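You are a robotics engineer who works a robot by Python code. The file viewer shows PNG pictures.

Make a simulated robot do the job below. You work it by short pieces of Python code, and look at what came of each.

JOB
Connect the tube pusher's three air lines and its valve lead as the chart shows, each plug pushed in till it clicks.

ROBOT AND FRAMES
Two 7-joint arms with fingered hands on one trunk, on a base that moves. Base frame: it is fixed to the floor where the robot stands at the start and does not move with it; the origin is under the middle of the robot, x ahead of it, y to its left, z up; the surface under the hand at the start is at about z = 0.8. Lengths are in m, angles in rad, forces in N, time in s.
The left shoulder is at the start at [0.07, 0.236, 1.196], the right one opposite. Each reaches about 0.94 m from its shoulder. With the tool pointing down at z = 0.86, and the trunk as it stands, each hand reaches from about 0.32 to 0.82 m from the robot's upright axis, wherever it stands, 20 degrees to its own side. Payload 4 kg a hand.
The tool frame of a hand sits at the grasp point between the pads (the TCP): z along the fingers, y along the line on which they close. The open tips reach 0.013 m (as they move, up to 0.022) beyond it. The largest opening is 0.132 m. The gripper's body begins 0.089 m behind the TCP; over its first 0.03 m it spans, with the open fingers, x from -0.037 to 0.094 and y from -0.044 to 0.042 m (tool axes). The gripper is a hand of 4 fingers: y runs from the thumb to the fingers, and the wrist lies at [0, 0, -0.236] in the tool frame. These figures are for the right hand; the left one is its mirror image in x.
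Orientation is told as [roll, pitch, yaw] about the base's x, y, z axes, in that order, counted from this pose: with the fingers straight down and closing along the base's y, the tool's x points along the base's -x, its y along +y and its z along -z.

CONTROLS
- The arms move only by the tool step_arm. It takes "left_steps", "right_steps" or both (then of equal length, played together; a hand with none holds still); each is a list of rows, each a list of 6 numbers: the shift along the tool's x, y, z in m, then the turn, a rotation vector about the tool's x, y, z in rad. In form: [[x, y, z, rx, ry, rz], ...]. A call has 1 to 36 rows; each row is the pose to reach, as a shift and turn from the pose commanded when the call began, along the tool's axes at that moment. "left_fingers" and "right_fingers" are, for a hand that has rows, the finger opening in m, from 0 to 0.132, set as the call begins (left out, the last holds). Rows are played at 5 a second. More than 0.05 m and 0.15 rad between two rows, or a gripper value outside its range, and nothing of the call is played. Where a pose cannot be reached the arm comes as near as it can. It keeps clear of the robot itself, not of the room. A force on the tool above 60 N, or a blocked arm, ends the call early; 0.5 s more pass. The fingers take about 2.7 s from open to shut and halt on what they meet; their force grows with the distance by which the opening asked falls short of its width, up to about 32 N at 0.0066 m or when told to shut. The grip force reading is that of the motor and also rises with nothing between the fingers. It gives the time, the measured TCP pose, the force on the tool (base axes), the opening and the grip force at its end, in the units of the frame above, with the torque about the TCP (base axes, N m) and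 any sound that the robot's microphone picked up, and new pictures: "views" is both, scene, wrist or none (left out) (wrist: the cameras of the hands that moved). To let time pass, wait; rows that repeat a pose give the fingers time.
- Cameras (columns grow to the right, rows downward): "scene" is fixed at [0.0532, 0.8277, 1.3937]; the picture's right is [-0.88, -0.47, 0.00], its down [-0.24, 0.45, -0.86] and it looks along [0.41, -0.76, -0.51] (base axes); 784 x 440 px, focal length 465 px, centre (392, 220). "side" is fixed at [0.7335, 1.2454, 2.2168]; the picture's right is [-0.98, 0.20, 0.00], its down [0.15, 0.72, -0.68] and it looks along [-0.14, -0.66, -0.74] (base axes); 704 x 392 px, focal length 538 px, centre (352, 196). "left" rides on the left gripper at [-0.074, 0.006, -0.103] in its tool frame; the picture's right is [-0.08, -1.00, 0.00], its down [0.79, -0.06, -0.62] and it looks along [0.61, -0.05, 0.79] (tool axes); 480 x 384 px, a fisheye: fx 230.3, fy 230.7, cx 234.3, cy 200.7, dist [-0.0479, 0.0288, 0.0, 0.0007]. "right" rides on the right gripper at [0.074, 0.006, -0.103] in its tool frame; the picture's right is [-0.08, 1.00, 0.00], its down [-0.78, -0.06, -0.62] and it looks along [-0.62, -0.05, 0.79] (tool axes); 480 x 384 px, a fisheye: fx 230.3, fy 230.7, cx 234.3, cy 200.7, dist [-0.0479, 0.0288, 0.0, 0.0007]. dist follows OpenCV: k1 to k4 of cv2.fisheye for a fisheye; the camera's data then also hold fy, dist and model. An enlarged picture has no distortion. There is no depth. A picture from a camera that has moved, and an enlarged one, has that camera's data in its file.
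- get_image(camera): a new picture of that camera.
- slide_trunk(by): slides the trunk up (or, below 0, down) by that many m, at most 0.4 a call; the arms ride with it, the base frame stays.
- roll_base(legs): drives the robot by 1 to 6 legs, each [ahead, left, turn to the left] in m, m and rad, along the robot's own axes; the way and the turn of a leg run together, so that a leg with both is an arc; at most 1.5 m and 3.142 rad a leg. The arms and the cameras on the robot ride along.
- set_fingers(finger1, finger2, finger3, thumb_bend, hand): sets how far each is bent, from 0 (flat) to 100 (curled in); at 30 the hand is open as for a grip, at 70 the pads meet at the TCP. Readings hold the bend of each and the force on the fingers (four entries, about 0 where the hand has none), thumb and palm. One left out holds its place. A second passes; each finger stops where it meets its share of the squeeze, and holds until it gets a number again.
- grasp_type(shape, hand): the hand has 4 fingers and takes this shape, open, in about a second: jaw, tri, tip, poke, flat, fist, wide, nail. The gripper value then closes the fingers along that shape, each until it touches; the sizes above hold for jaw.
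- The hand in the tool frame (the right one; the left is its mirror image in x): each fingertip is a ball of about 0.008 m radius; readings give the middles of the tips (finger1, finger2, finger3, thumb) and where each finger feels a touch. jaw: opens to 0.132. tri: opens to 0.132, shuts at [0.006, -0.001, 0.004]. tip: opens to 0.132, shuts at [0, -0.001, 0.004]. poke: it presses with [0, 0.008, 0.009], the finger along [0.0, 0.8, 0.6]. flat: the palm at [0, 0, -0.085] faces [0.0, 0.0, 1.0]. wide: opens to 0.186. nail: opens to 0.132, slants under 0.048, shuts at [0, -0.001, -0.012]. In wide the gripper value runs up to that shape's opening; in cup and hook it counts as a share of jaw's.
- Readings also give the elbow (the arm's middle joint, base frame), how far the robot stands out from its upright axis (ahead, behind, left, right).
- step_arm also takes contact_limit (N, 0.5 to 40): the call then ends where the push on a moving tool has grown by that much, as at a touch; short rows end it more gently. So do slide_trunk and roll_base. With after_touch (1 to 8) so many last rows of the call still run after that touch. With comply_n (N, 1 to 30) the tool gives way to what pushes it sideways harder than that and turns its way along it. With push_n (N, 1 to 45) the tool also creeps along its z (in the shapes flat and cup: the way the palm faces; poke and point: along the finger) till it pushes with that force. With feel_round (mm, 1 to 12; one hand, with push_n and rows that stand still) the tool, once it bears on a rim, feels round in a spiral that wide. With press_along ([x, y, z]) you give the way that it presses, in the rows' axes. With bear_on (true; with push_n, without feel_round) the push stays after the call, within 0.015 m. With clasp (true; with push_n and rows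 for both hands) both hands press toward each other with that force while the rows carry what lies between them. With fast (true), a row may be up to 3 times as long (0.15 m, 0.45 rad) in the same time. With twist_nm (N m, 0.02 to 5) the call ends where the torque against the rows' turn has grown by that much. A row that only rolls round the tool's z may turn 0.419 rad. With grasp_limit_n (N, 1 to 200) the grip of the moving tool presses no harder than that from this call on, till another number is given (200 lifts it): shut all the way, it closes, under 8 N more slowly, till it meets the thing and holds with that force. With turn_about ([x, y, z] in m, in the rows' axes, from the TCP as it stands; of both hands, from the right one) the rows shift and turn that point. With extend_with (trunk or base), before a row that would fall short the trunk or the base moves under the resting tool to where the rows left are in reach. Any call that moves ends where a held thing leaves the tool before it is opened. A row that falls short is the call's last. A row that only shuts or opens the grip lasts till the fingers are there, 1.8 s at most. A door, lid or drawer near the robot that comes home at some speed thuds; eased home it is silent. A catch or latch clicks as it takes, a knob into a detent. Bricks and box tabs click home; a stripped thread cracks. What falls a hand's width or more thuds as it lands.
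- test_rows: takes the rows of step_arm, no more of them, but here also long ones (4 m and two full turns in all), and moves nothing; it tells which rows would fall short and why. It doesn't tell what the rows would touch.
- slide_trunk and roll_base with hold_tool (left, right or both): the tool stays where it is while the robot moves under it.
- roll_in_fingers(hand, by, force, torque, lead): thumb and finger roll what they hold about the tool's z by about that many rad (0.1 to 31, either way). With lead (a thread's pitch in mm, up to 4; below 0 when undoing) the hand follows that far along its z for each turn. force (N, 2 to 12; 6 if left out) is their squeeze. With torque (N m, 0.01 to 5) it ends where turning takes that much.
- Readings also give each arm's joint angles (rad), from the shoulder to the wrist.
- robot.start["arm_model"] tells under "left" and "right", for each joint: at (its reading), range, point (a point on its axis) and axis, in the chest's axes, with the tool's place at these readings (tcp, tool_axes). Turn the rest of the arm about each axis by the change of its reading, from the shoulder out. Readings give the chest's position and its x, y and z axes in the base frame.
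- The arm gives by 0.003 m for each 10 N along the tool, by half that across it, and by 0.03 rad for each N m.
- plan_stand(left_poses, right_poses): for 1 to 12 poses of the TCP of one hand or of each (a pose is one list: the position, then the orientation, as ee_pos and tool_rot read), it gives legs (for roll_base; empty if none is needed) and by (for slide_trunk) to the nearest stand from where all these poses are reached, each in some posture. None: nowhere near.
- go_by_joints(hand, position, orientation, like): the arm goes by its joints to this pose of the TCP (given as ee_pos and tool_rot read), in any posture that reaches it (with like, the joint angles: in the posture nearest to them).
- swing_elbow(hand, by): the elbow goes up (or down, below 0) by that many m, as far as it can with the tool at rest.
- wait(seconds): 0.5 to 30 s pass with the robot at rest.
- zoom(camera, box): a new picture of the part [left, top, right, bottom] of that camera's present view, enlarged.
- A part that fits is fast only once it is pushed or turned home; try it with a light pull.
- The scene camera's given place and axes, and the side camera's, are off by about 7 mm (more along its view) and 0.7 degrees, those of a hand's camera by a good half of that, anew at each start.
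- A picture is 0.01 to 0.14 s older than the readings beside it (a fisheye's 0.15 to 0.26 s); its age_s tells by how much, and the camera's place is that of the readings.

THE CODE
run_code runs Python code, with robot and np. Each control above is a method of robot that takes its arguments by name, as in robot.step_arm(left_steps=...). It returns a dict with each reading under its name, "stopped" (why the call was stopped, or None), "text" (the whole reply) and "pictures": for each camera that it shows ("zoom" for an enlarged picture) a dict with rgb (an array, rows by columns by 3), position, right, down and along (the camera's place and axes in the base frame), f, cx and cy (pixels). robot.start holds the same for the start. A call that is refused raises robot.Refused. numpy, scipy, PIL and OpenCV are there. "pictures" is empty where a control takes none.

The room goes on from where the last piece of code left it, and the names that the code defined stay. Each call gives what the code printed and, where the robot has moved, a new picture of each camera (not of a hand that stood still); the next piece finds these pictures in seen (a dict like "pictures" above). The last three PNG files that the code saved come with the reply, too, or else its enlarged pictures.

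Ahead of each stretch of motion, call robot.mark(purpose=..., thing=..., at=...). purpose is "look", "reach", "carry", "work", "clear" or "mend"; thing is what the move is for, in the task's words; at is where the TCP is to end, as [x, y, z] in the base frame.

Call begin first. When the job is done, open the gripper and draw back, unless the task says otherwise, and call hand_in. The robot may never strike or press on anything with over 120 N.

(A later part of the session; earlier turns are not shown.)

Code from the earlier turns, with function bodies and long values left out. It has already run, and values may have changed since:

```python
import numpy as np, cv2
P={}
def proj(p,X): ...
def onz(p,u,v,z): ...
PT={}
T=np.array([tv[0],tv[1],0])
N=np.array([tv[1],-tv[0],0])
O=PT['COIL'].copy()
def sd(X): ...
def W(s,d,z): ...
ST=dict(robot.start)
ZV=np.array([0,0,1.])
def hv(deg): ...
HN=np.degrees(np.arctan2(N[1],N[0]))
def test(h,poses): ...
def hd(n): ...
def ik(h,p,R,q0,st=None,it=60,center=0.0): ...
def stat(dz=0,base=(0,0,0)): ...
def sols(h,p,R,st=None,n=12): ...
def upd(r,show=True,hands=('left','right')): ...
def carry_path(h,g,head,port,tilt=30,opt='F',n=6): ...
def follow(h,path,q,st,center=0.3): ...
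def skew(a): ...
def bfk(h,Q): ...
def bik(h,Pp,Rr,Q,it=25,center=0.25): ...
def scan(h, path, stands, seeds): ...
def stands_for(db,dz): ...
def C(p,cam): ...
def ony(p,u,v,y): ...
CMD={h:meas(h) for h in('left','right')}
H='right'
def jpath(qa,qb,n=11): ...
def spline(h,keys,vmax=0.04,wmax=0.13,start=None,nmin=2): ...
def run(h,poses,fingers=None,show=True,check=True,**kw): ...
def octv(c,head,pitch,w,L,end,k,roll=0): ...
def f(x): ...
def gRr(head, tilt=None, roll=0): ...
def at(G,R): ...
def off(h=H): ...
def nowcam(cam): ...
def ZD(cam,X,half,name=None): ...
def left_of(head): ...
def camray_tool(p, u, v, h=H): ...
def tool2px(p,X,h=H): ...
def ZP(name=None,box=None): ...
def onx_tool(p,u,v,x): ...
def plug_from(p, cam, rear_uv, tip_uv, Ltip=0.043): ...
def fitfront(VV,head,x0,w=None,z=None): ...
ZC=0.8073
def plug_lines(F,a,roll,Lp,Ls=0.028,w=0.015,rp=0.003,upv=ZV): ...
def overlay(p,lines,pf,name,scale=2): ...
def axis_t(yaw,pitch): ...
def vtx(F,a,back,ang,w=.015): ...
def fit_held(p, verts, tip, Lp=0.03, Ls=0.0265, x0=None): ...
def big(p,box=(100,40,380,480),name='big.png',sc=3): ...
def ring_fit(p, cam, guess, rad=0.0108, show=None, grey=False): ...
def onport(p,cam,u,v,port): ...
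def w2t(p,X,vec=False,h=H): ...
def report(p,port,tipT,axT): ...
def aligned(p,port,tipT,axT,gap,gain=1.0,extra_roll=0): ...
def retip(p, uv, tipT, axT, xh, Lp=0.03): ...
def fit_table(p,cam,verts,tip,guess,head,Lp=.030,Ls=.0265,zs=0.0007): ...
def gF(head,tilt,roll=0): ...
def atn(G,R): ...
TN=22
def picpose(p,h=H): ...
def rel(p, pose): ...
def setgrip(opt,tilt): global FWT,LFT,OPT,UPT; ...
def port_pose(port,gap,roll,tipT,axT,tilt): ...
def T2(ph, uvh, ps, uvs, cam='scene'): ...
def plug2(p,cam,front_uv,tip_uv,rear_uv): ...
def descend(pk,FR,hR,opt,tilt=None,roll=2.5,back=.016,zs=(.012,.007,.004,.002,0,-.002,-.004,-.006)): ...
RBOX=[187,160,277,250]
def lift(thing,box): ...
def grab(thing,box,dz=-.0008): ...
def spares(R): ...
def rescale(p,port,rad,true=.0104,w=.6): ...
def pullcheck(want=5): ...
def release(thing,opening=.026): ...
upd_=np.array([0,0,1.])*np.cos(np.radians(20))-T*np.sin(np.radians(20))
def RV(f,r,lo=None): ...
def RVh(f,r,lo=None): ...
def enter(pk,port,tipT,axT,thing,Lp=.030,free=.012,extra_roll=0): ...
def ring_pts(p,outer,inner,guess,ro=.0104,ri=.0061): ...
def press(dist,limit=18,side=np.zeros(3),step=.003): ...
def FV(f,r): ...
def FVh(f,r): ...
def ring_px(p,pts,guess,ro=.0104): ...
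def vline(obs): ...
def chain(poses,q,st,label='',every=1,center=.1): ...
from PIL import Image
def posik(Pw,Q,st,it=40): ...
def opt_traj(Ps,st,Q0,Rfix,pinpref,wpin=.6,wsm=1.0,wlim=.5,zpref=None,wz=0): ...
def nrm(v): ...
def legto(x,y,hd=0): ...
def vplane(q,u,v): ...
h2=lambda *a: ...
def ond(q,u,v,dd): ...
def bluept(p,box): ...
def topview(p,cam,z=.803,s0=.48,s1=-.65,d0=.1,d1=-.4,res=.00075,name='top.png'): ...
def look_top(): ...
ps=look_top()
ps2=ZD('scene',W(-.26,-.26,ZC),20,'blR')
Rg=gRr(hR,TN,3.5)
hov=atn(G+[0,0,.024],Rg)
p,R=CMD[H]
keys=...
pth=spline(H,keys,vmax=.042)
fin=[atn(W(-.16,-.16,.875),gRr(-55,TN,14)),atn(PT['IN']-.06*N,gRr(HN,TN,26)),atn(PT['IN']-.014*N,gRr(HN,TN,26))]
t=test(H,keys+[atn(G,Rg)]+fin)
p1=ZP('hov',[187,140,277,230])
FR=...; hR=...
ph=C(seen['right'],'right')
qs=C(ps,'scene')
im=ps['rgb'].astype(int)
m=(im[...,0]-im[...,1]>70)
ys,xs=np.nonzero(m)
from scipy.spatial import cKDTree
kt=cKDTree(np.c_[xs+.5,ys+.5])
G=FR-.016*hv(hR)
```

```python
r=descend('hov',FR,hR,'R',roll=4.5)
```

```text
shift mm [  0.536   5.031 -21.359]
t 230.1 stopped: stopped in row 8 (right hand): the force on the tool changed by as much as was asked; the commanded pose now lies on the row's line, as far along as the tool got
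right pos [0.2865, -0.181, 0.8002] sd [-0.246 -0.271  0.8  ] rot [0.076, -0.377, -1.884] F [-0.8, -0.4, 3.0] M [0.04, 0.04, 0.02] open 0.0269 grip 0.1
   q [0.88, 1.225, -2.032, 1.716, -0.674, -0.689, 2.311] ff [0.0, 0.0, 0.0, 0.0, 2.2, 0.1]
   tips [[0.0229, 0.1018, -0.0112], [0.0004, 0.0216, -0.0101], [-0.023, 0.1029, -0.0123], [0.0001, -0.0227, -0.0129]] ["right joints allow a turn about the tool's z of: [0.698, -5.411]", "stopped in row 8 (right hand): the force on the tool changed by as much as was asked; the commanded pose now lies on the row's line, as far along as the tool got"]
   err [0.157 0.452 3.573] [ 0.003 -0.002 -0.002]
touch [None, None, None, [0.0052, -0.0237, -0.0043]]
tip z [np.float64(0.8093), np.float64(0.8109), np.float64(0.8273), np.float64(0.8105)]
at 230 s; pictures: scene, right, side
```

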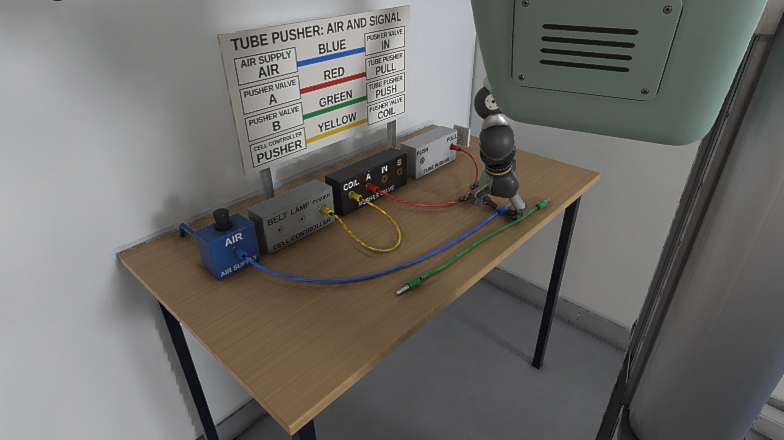

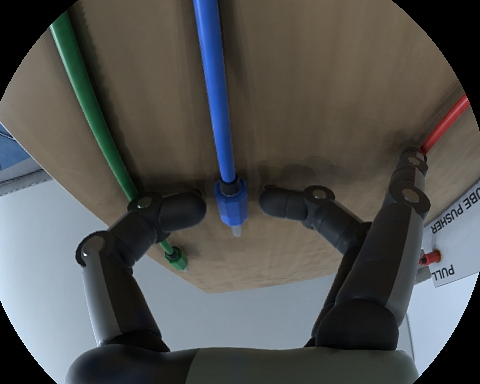

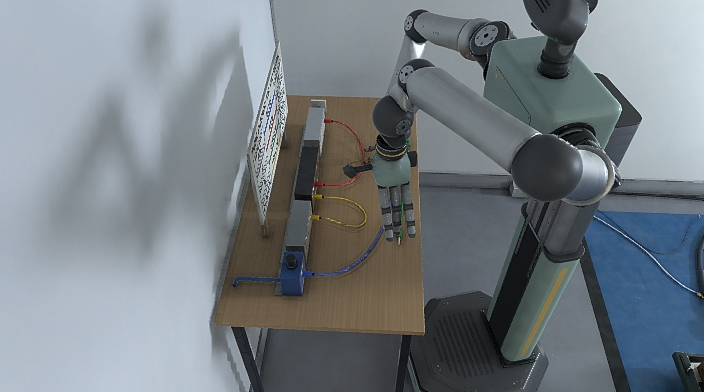

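```python
DEST=PT['IN']-.02*N
p1=grab('blue air line, right plug to IN',RBOX,dz=-.001); B=big(p1,(100,0,380,480),sc=2)
```

```text
t 231.4 stopped: None
right pos [0.2877, -0.1815, 0.7997] sd [-0.246 -0.27   0.8  ] rot [0.079, -0.376, -1.887] F [-0.5, 0.5, 2.9] M [0.01, -0.13, 0.01] open 0.0124 grip 7.9
   q [0.878, 1.222, -2.032, 1.712, -0.67, -0.689, 2.311] ff [1.4, 3.6, 0.1, 0.0, 5.4, 0.0]
   tips [[0.0232, 0.0998, -0.0087], [0.0006, 0.0108, -0.012], [-0.0225, 0.0993, -0.0104], [0.0, -0.0181, -0.0146]] ["right joints allow a turn about the tool's z of: [0.698, -5.411]"]
   err [ 1.2 -0.5  0.5] [ 0.    -0.003 -0.002]
touch [[0.0256, 0.099, -0.0033], [0.0001, 0.005, -0.0113], None, [0.0021, -0.0125, -0.0099]]
t 232.5 stopped: None
right pos [0.2854, -0.181, 0.8182] sd [-0.246 -0.272  0.818] rot [0.079, -0.376, -1.887] F [-0.5, -0.3, 0.2] M [0.0, 0.0, 0.01] open 0.0083 grip 14.8
   q [0.901, 1.271, -2.012, 1.777, -0.719, -0.709, 2.318] ff [0.0, 16.8, 0.1, 0.0, 16.8, 0.1]
   tips [[0.0233, 0.0882, -0.0005], [0.0, 0.0107, -0.0108], [-0.0228, 0.0848, 0.0003], [0.0001, -0.0168, -0.0137]] ["right joints allow a turn about the tool's z of: [0.698, -5.411]"]
   err [-1.1  0.  -1. ] [ 0.    -0.003 -0.002]
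t 233.4 stopped: None
right pos [0.2857, -0.1812, 0.818] sd [-0.247 -0.272  0.818] rot [0.079, -0.376, -1.887] F [-0.4, 0.1, 0.3] M [-0.07, 0.02, 0.02] open 0.1063 grip 13.3
   q [0.901, 1.271, -2.012, 1.775, -0.719, -0.709, 2.32] ff [0.0, 13.7, 0.0, 0.0, 13.8, 0.0]
[[0.0229, 0.1033, -0.0138], [0.0, 0.0107, -0.0108], [-0.022, 0.1003, -0.0101], [0.0001, -0.0168, -0.0137]] [1.0, 73.0, 2.0, 55.0] [None, [-0.0012, 0.005, -0.0097], None, [0.0006, -0.0093, -0.0122]]
at 233 s; pictures: scene, right, side, big.png
```

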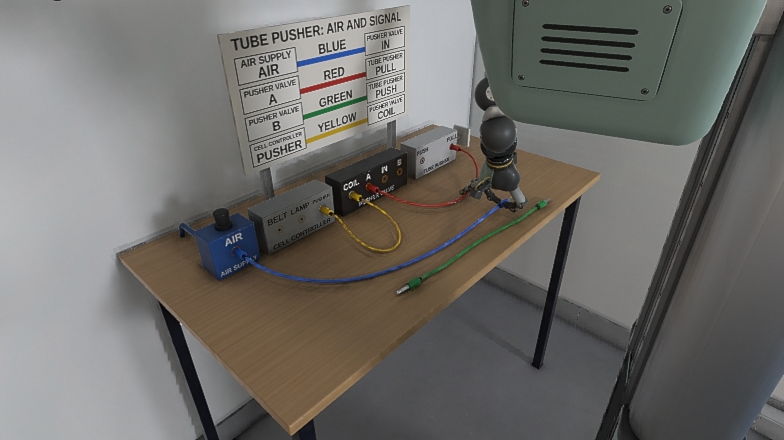

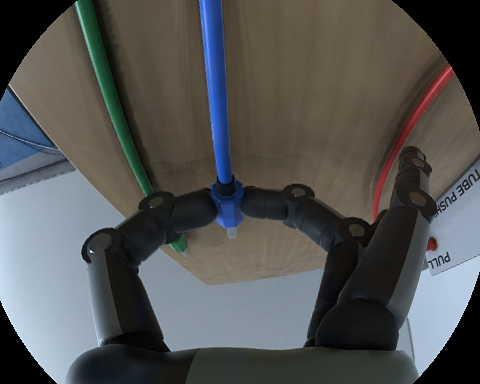

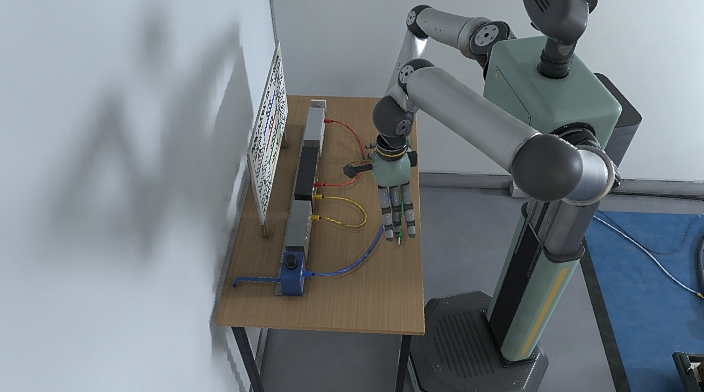

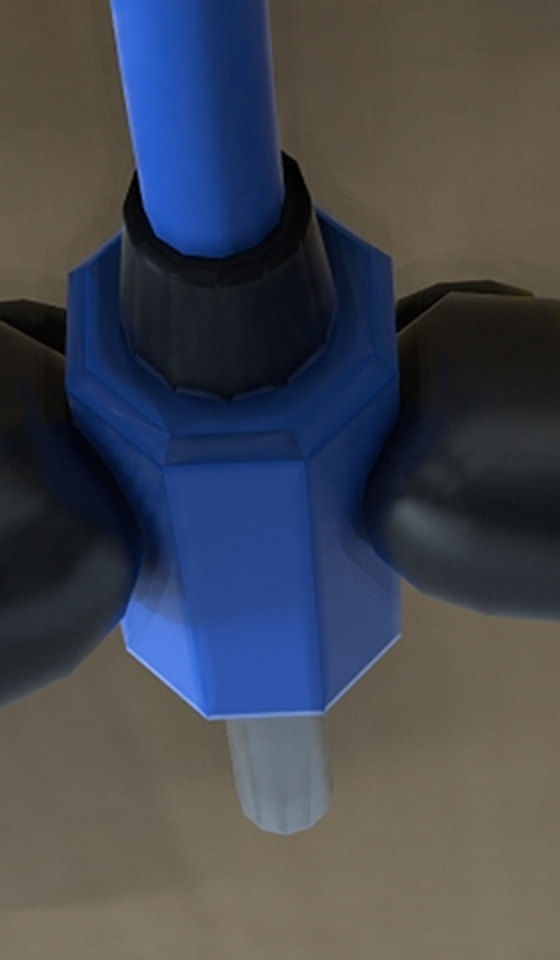

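```python
xh,tipT,axT=fit_held(p1,RVh([(127,648),(208,718),(325,712),(401,635)],[(67,389),(165,464),(305,460),(399,374)],[(69,275),(392,258)]),B(284,794),Lp=.030)
pre=port_pose(PT['IN'],.02,27,tipT,axT,TN); spares(pre[1])
keys=[atn(W(-.21,-.215,.868),gRr(-72,TN,14)),atn(W(-.145,-.135,.868),gRr(-34,TN,24)),(pre[0]-.018*N+[0,0,.003],pre[1]),pre]
pth=spline(H,keys,vmax=.025,wmax=.11); print(len(pth))
robot.mark(purpose='carry',thing='blue air line, right plug to IN',at=list(map(float,pre[0])))
r=run(H,pth); print(r.get('right_touch'))
p1=ZP('pre',[187,175,277,265]); B=big(p1,(100,0,380,480),sc=2)
port,rad,uv=ring_fit(p1,'right',PT['IN'],rad=.0104,show='ring.png')
```

```text
front [-0.015 -0.003 -0.004] rel pinch fwd/left/up mm [17.1 -1.5 -1.9] yaw,pitch,roll [-2.   1.2  0.5] res [-0.3 -0.2 -0.1 -0.3 -0.7 -0.  -0.1 -0.2  0.1 -0.6 -0.1  1.5  0.2  0.   0.2 -1.3  0.2  0.1 -0.   0.5  0.6  0.4]
spares rel plug front fwd/left/up [array([-42.7,  95.4,  43.9]), array([ 0.6, 88.3, 54.4])]
17
t 237.2 stopped: None
right pos [0.5244, -0.1005, 0.8434] sd [-0.107 -0.062  0.843] rot [0.501, -0.347, -0.398] F [0.4, -0.1, -1.1] M [0.01, 0.0, 0.01] open 0.1067 grip 13.3
   q [1.035, 1.208, -2.11, 1.417, 0.047, 0.168, 0.581] ff [0.1, 13.3, 0.0, 0.1, 13.4, 0.1]
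   tips [[0.0229, 0.1033, -0.0138], [0.0, 0.0107, -0.0108], [-0.0227, 0.103, -0.0128], [0.0001, -0.0168, -0.0137]] ["right joints allow a turn about the tool's z of: [2.618, -3.665]"]
   err [ 0.481  0.23  -1.039] [-0.005 -0.009  0.002]
[None, [0.0002, 0.006, -0.0099], None, [-0.0001, -0.0087, -0.011]]
ring [-0.116  0.001  0.852] rad 0.0102 n 79 inl 79 px [230.2 377.3]
at 237 s; pictures: scene, right, side, big.png, ring.png
```

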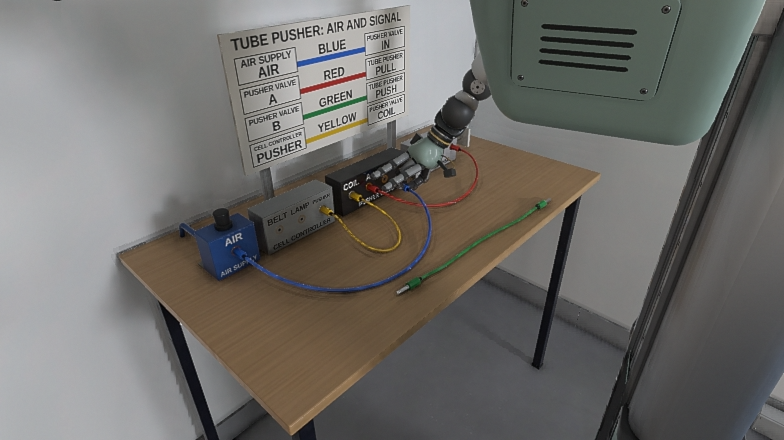

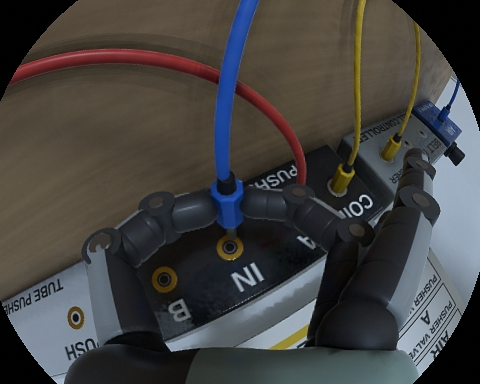

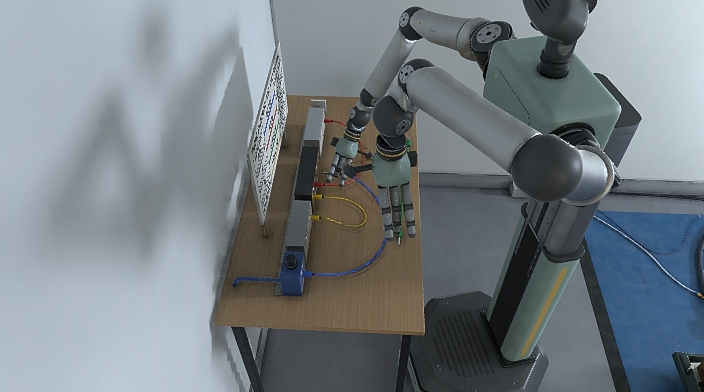

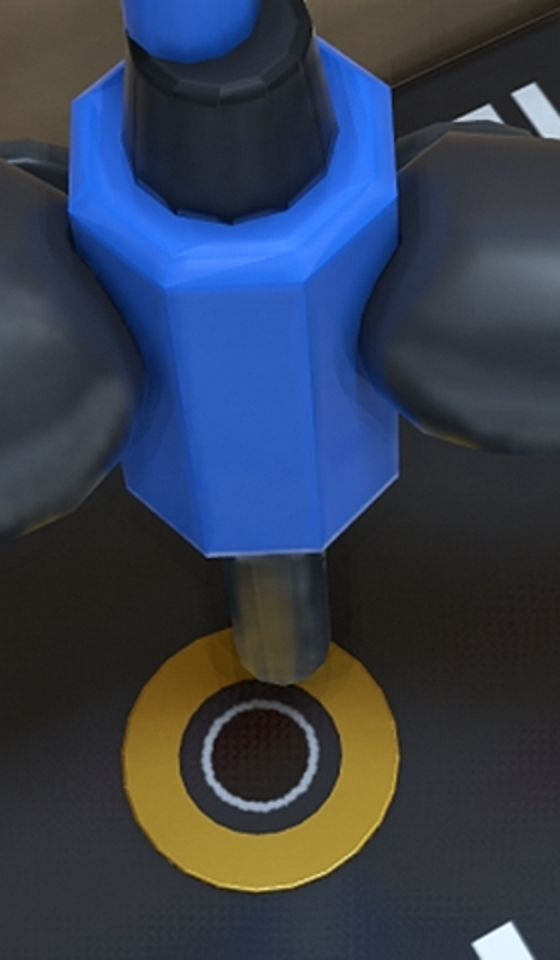

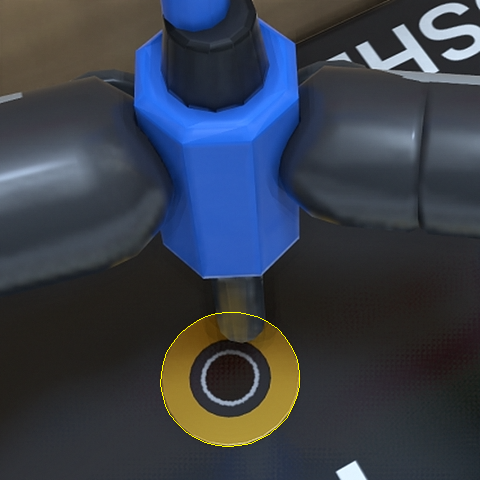

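```python
p1=ZP('pre',[187,175,277,265]); B=big(p1,(100,0,380,480),sc=2)
port,rad,uv=ring_fit(p1,'right',PT['IN'],rad=.0104)
```

```text
ring [-0.116  0.001  0.852] rad 0.0102 n 79 inl 79 px [230.3 377.2]
at 237 s; pictures: big.png
```

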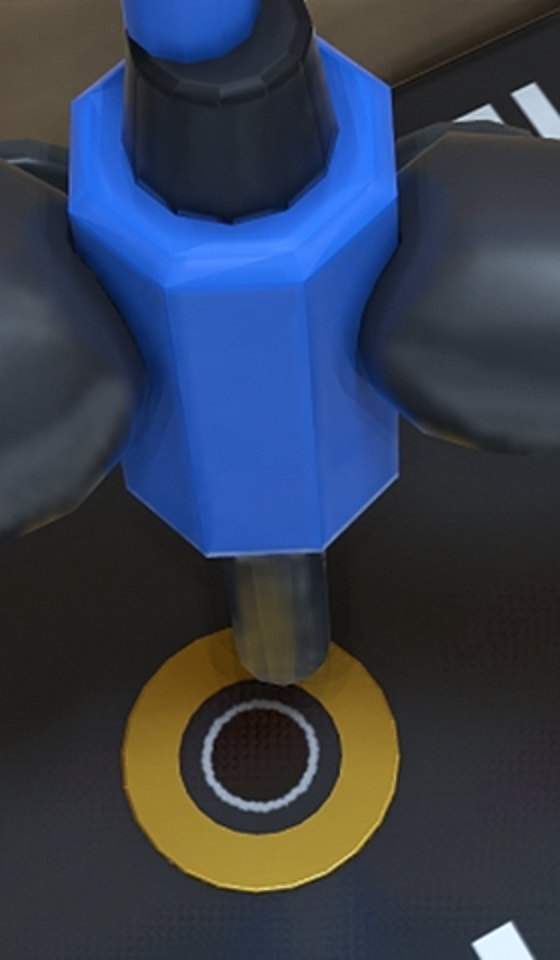

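```python
r=upd(robot.wait(seconds=.5),hands=(H,))
p1=ZP('pre',[187,175,277,265]); B=big(p1,(100,0,380,480),sc=2)
port,rad,uv=ring_fit(p1,'right',PT['IN'],rad=.0104)
```

```text
t 237.7 stopped: None
right pos [0.5241, -0.1006, 0.8433] sd [-0.107 -0.062  0.843] rot [0.501, -0.346, -0.402] F [0.2, 0.2, -0.3] M [-0.01, 0.0, 0.01] open 0.1067 grip 12.8
   q [1.035, 1.208, -2.11, 1.419, 0.047, 0.164, 0.583] ff [0.0, 13.2, 0.0, 0.1, 13.3, 0.1]
ring [-0.116  0.001  0.85 ] rad 0.01032 n 79 inl 79 px [238.4 376.8]
at 238 s; pictures: scene, side, big.png
```

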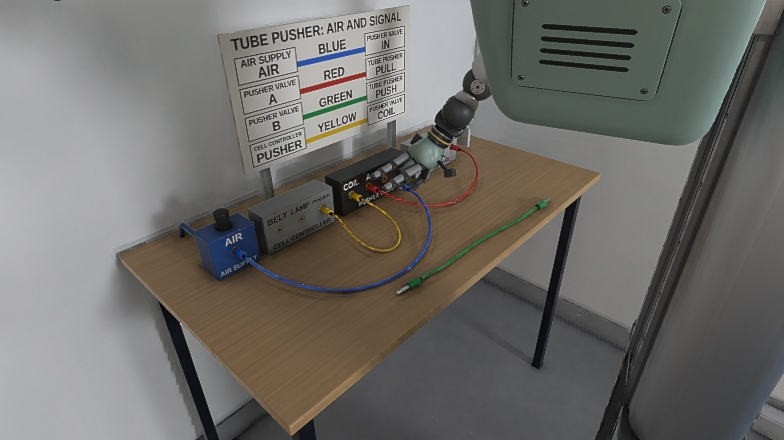

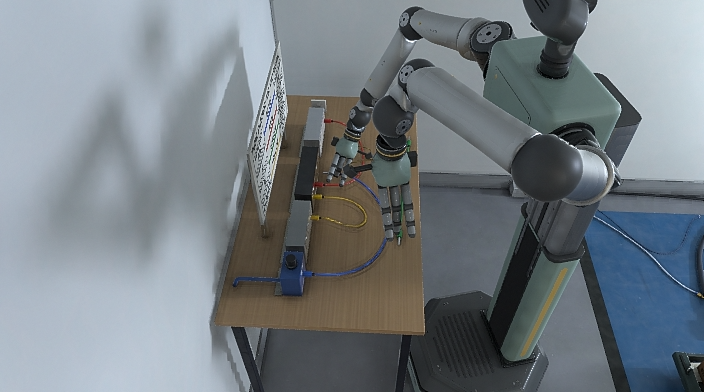

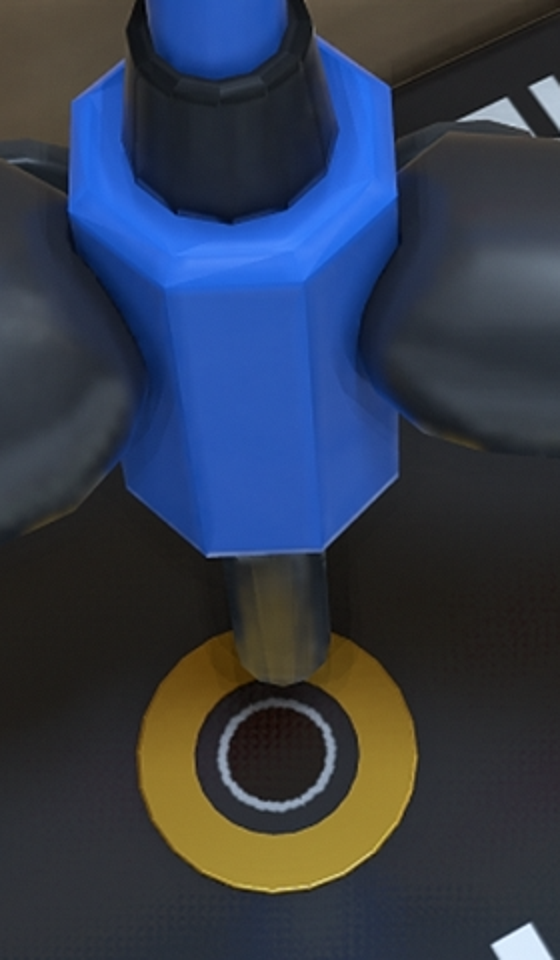

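```python
xh,tipT,axT=fit_held(p1,RVh([(128,487),(208,556),(324,551),(398,477)],[(70,212),(166,290),(303,285),(398,199)],[(72,104),(391,84)]),B(281,645),Lp=.030)
port=rescale(p1,port,rad)
r=enter('pre',port,tipT,axT,'blue air line, plug into IN',Lp=.030,free=.012)
p1=ZP('in',[187,175,277,265]); B=big(p1,(100,0,380,480),sc=2)
```

```text
front [-0.015 -0.003 -0.005] rel pinch fwd/left/up mm [16.4 -1.5 -1.2] yaw,pitch,roll [-2.1  3.   0.5] res [-1.  -0.  -0.6 -0.2 -0.9 -0.3  0.7 -1.3 -0.7  0.5 -0.3 -0.   1.2 -0.8  0.5 -0.8 -0.2 -0.1  0.3  2.3  1.1  0.7]
tip rel port  s 1.1  d -20.3  z 0.7 mm;  axis yaw -1.0 pitch 2.2 deg
spares rel plug front fwd/left/up [array([-42.1,  94.9,  45. ]), array([ 1.5, 89.8, 57.4])]
t 240.2 stopped: None
right pos [0.553, -0.1095, 0.844] sd [-0.109 -0.032  0.844] rot [0.493, -0.305, -0.383] F [-0.1, -0.5, -0.1] M [0.0, -0.01, 0.02] open 0.1067 grip 13.4
   q [1.093, 1.14, -2.131, 1.297, -0.023, 0.264, 0.627] ff [0.0, 13.3, 0.0, 0.1, 13.0, 0.1]
   tips [[0.0229, 0.1033, -0.0138], [0.0, 0.0107, -0.0108], [-0.0231, 0.1029, -0.0123], [0.0001, -0.0168, -0.0137]] ["right joints allow a turn about the tool's z of: [2.618, -3.84]"]
   err [-1.253  1.203 -1.139] [-0.006 -0.004 -0.004]
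F.N 0.0 depth by reading 0.0105
at 240 s; pictures: scene, right, side, big.png
```

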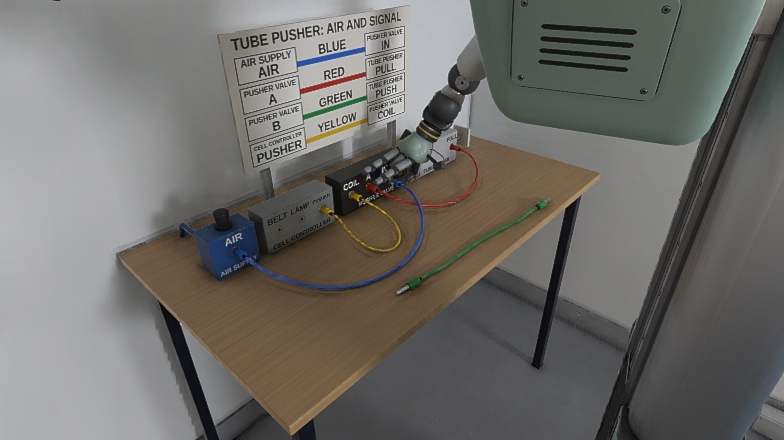

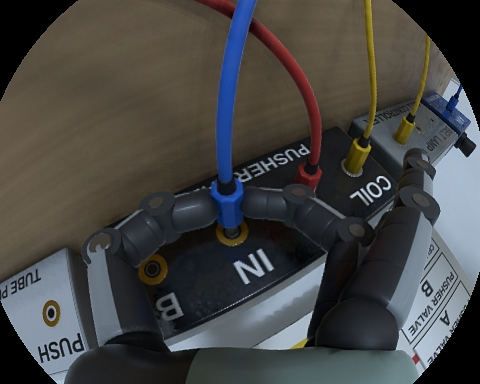

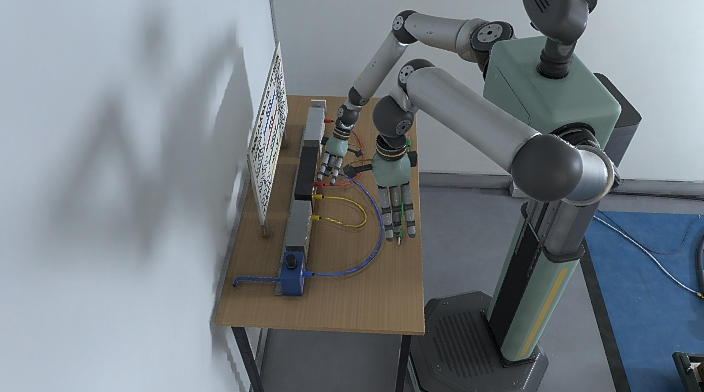

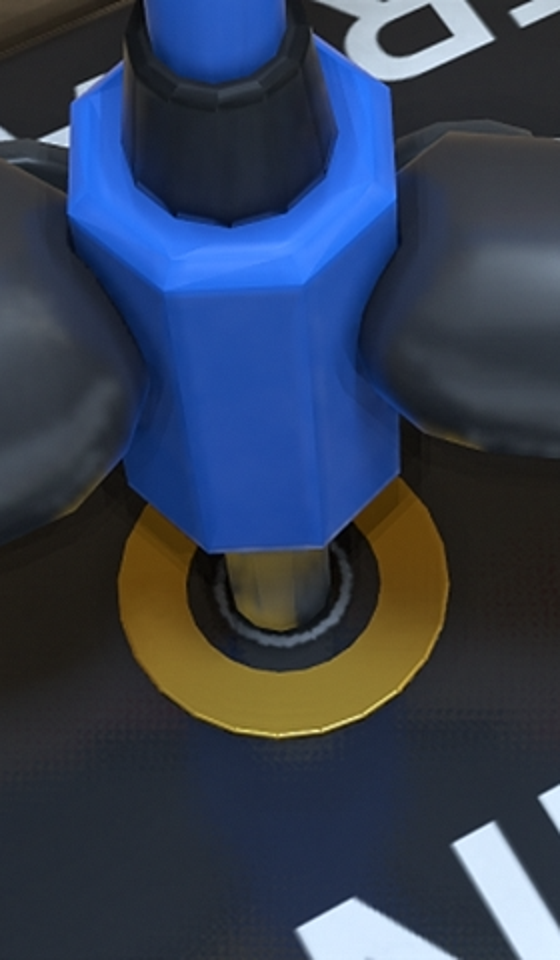

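```python
r=press(.029)
p1=ZP('in',[187,175,277,265]); B=big(p1,(100,0,380,480),sc=2)
```

```text
t 242.6 stopped: None
right pos [0.5748, -0.1162, 0.8443] sd [-0.11  -0.009  0.844] rot [0.488, -0.298, -0.383] F [-13.3, 3.8, -0.4] M [0.0, -0.12, -0.14] open 0.1067 grip 14.1
   q [1.089, 1.084, -2.108, 1.199, -0.052, 0.318, 0.646] ff [0.1, 14.4, 0.1, 0.0, 14.1, 0.0]
   tips [[0.0229, 0.1033, -0.0138], [0.0, 0.0107, -0.0108], [-0.023, 0.1026, -0.0131], [0.0001, -0.0168, -0.0137]] ["right joints allow a turn about the tool's z of: [6.283, -3.84]", 'heard: snap']
   err [-7.485  1.935 -0.839] [-0.007  0.004 -0.005]
F.N -13.8 went 0.0228 heard snap
at 243 s; pictures: scene, right, side, big.png
```

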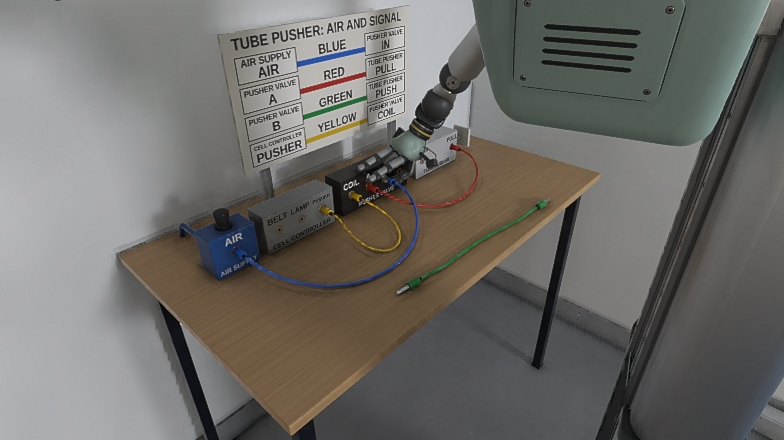

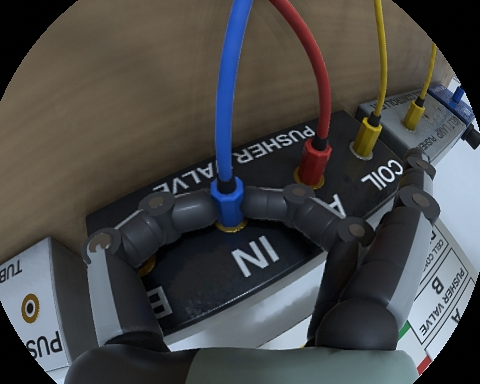

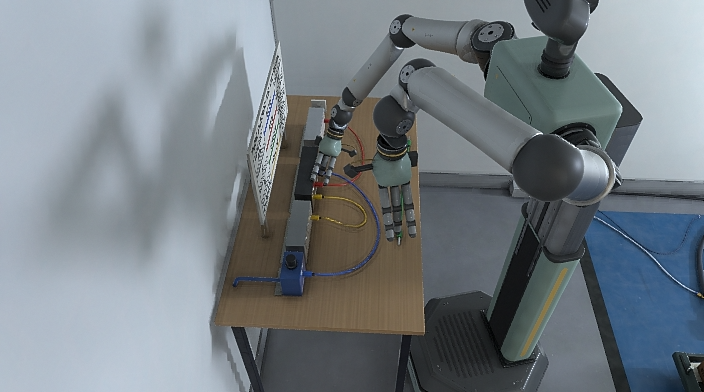

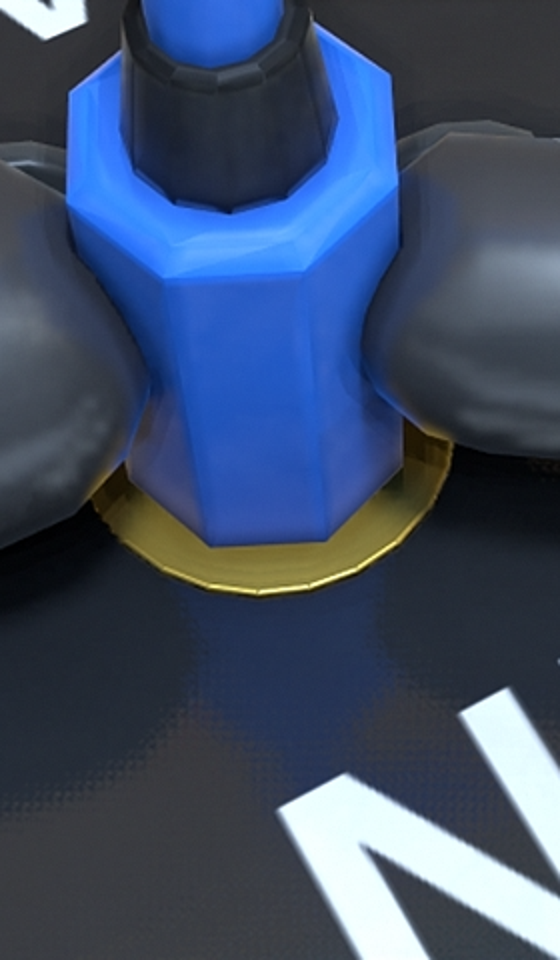

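```python
r=pullcheck(5)
p1=ZP('in',[187,175,277,265]); B=big(p1,(100,0,380,480),sc=2)
r=release('blue air line, plug in IN',.026)
ps=look_top()
ps2=ZD('scene',W(-.345,-.332,ZC),20,'grR'); Image.fromarray(ps2['rgb']).resize((1568,880),Image.LANCZOS).save('scene.png')
```

```text
pull: F.N 4.8 tool moved -0.0018 None None
released 0.0265 [0.1, 0.0, 0.0, 0.0, 0.1, 0.1] [0.3, 0.3, 0.0] None
grR f 5111.9 expected at [394.  216.3]
at 245 s; pictures: scene, right, side, big.png, top.png, scene.png
```

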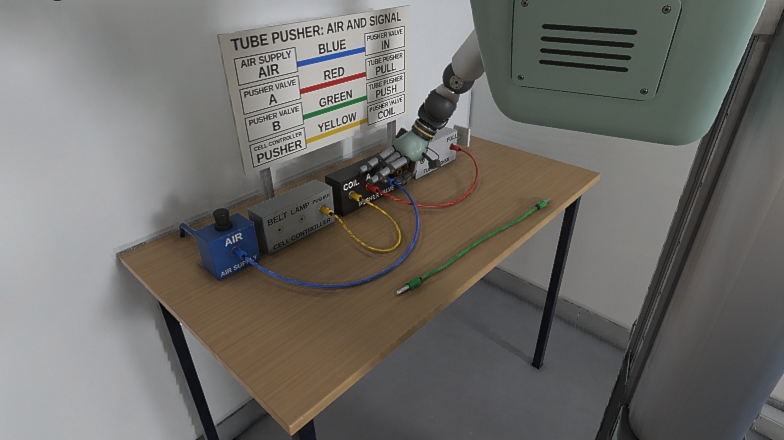

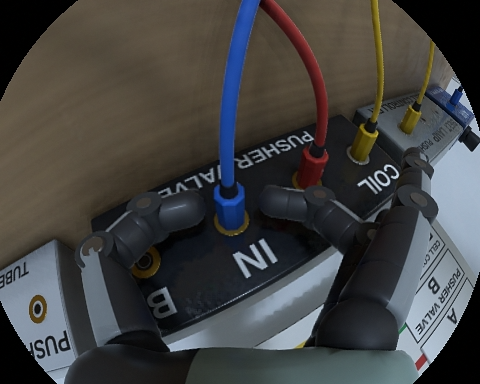

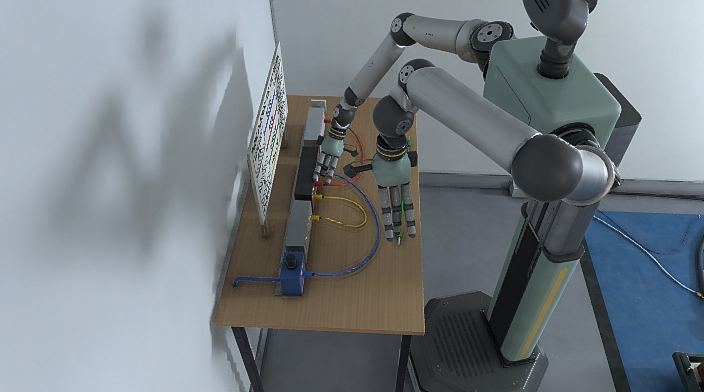

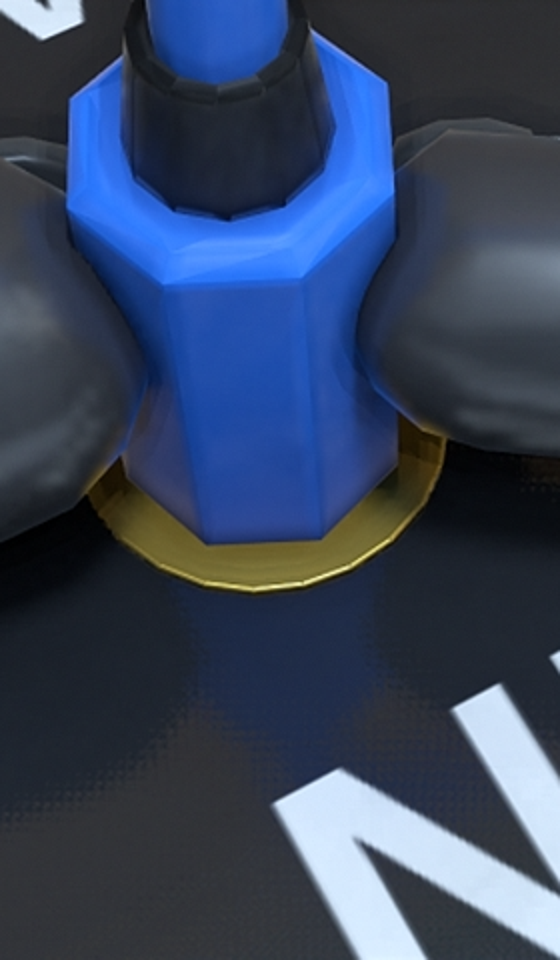

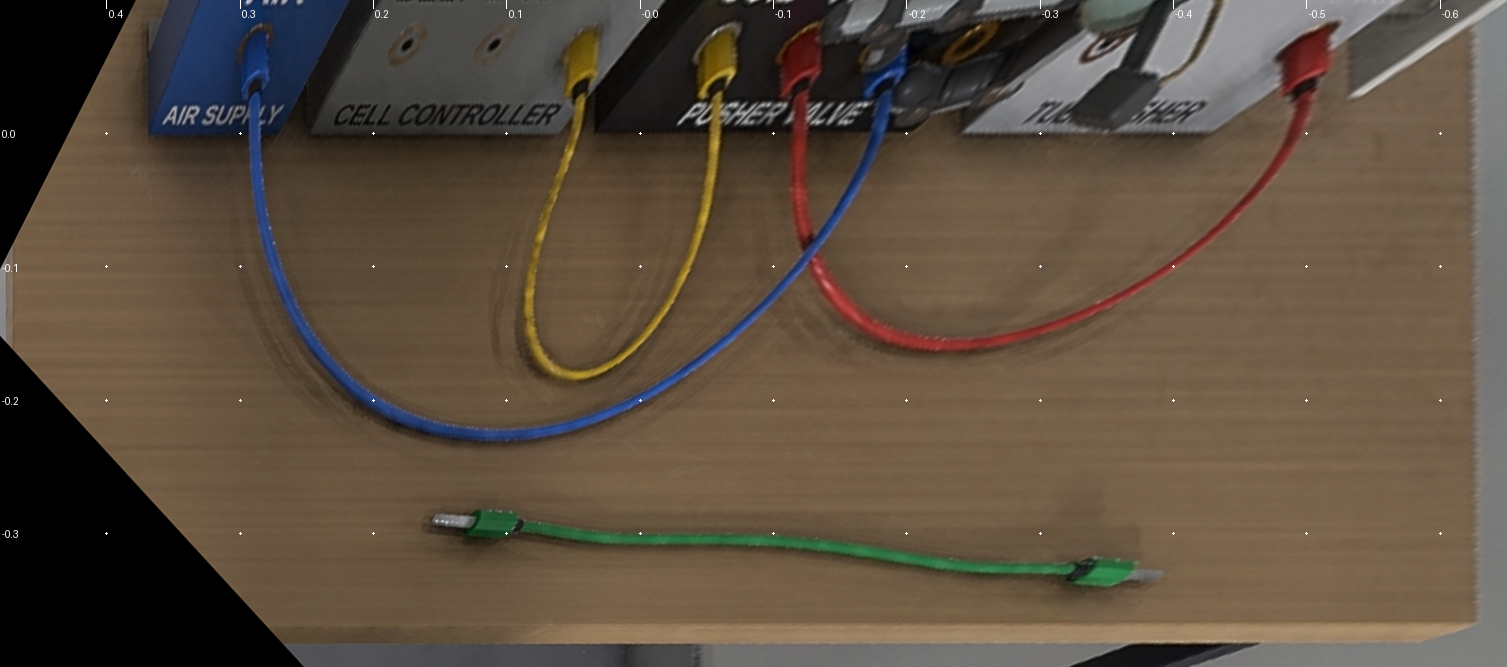

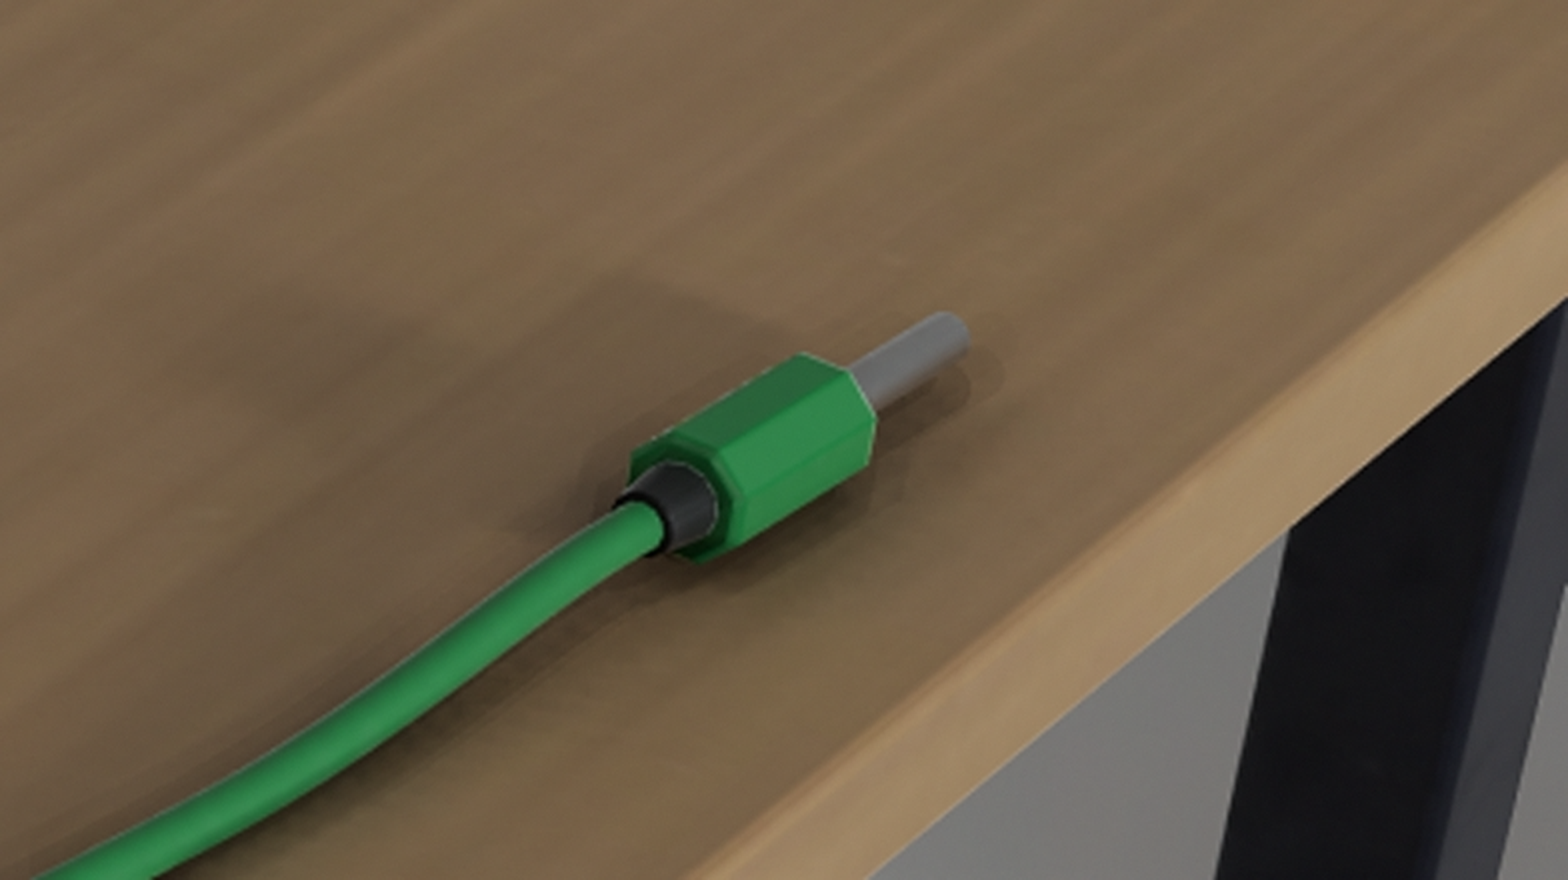

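```python
FR,hR=plug2(ps2,'scene',(823/2,417/2),(949/2,331/2),(638/2,527/2)); FR=FR+.003*T
G=FR-.016*hv(hR); G[2]=.811; Rg=gRr(hR,TN,3.5); hov=atn(G+[0,0,.024],Rg)
p,R=CMD[H]
keys=[(p+.028*upd_-.010*N,R),atn(W(-.19,-.13,.92),gRr(-38,20,16)),atn(W(-.29,-.28,.90),gRr(-88,21,6)),atn(G-.005*hv(hR)+[0,0,.05],Rg),hov]
fin=[atn(W(-.30,-.2,.875),gRr(-55,TN,14)),atn(PT['PUSH']-.06*N,gRr(HN,TN,27)),atn(PT['PUSH']-.005*N,gRr(HN,TN-3,27))]
t=test(H,keys+[atn(G,Rg)]+fin)
stn={'chest position':np.array(ST['chest position']),'chest axes':np.array(ST['chest axes'])}
q=chain(keys+[atn(G,Rg)]+fin,ST['right_joint angles'],stn)
```

```text
front [-0.351 -0.333  0.807] head -108.8 pin 0.0288 back 0.0376
right every row is in reach
right fingertips at the last pose, as now bent (base frame): [[0.542, -0.173, 0.891], [0.545, -0.252, 0.86], [0.583, -0.192, 0.902], [0.534, -0.29, 0.841]]
 [-0.12 -0.03  0.87] [ 1.    1.21 -1.87  1.32 -0.21  0.28  0.52] e0.000 m0.69 elbow [-0.28 -0.32  1.35] wrist [-0.22 -0.1   1.07]
 [-0.19 -0.12  0.91] [ 0.84  1.54 -1.74  1.84 -0.23 -0.3   0.78] e0.000 m0.67 elbow [-0.34 -0.4   1.41] wrist [-0.21 -0.22  1.12]
 [-0.29 -0.28  0.89] [ 0.63  1.62 -1.73  1.98 -0.43 -0.7   1.68] e0.000 m0.53 elbow [-0.34 -0.42  1.43] wrist [-0.22 -0.32  1.11]
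 [-0.33 -0.33  0.85] [ 0.49  1.53 -1.67  1.84 -0.55 -0.65  2.1 ] e0.000 m0.68 elbow [-0.34 -0.41  1.4 ] wrist [-0.24 -0.34  1.07]
 [-0.34 -0.33  0.82] [ 0.38  1.47 -1.59  1.75 -0.5  -0.63  2.07] e0.000 m0.76 elbow [-0.33 -0.4   1.38] wrist [-0.25 -0.34  1.04]
 [-0.34 -0.33  0.8 ] [ 0.29  1.41 -1.52  1.67 -0.47 -0.63  2.04] e0.000 m0.84 elbow [-0.33 -0.4   1.36] wrist [-0.25 -0.34  1.02]
 [-0.3  -0.19  0.86] [ 0.28  1.57 -1.5   1.73  0.07 -0.34  0.96] e0.000 m0.78 elbow [-0.34 -0.41  1.41] wrist [-0.28 -0.3   1.08]
 [-0.26 -0.05  0.84] [ 0.5   1.22 -1.38  0.97 -0.2   0.56  0.31] e0.000 m0.94 elbow [-0.29 -0.36  1.31] wrist [-0.36 -0.14  1.04]
 [-0.26  0.    0.84] [ 0.73  0.99 -1.5   0.54 -0.45  0.75  0.18] e0.000 m0.50 elbow [-0.24 -0.3   1.28] wrist [-0.36 -0.08  1.04]
at 245 s; pictures: scene, side
```

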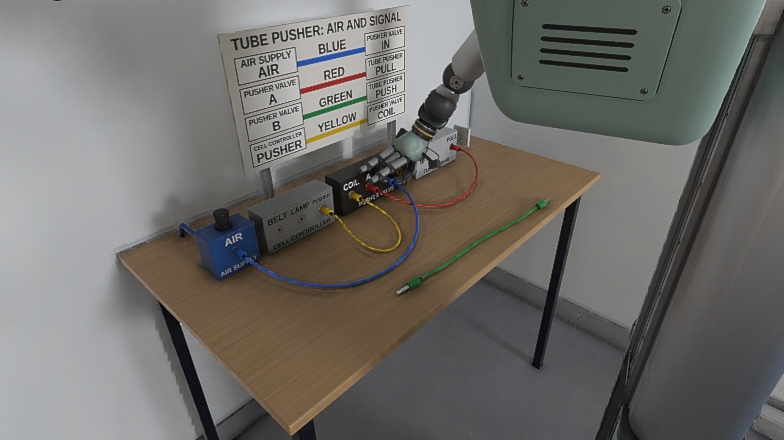

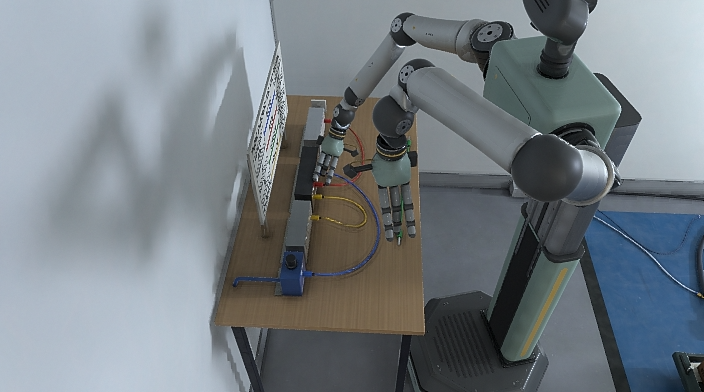

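```python
pth=spline(H,keys,vmax=.036); print(len(pth))
robot.mark(purpose='reach',thing='green air line, right plug',at=list(map(float,atn(G,Rg)[0])))
r=run(H,pth)
p1=ZP('hov',[187,133,277,223]); B=big(p1,(100,0,380,480),sc=2)
```

```text
15
t 248.5 stopped: None
right pos [0.2044, -0.2545, 0.8219] sd [-0.338 -0.332  0.822] rot [0.072, -0.383, -1.927] F [1.0, 0.0, 0.6] M [-0.02, 0.0, 0.0] open 0.0265 grip 0.1
   q [0.89, 1.45, -2.173, 1.756, -0.443, -0.623, 2.122] ff [0.1, 0.0, 0.0, 0.1, 0.1, 0.1]
   tips [[0.0233, 0.1031, -0.0122], [-0.0004, 0.0208, -0.011], [-0.0223, 0.0994, -0.0098], [-0.0005, -0.0232, -0.0128]] ["right joints allow a turn about the tool's z of: [0.873, -5.061]"]
   err [-1.752 -1.019 -2.086] [-0.002 -0.005 -0.001]
at 248 s; pictures: scene, right, side, big.png
```

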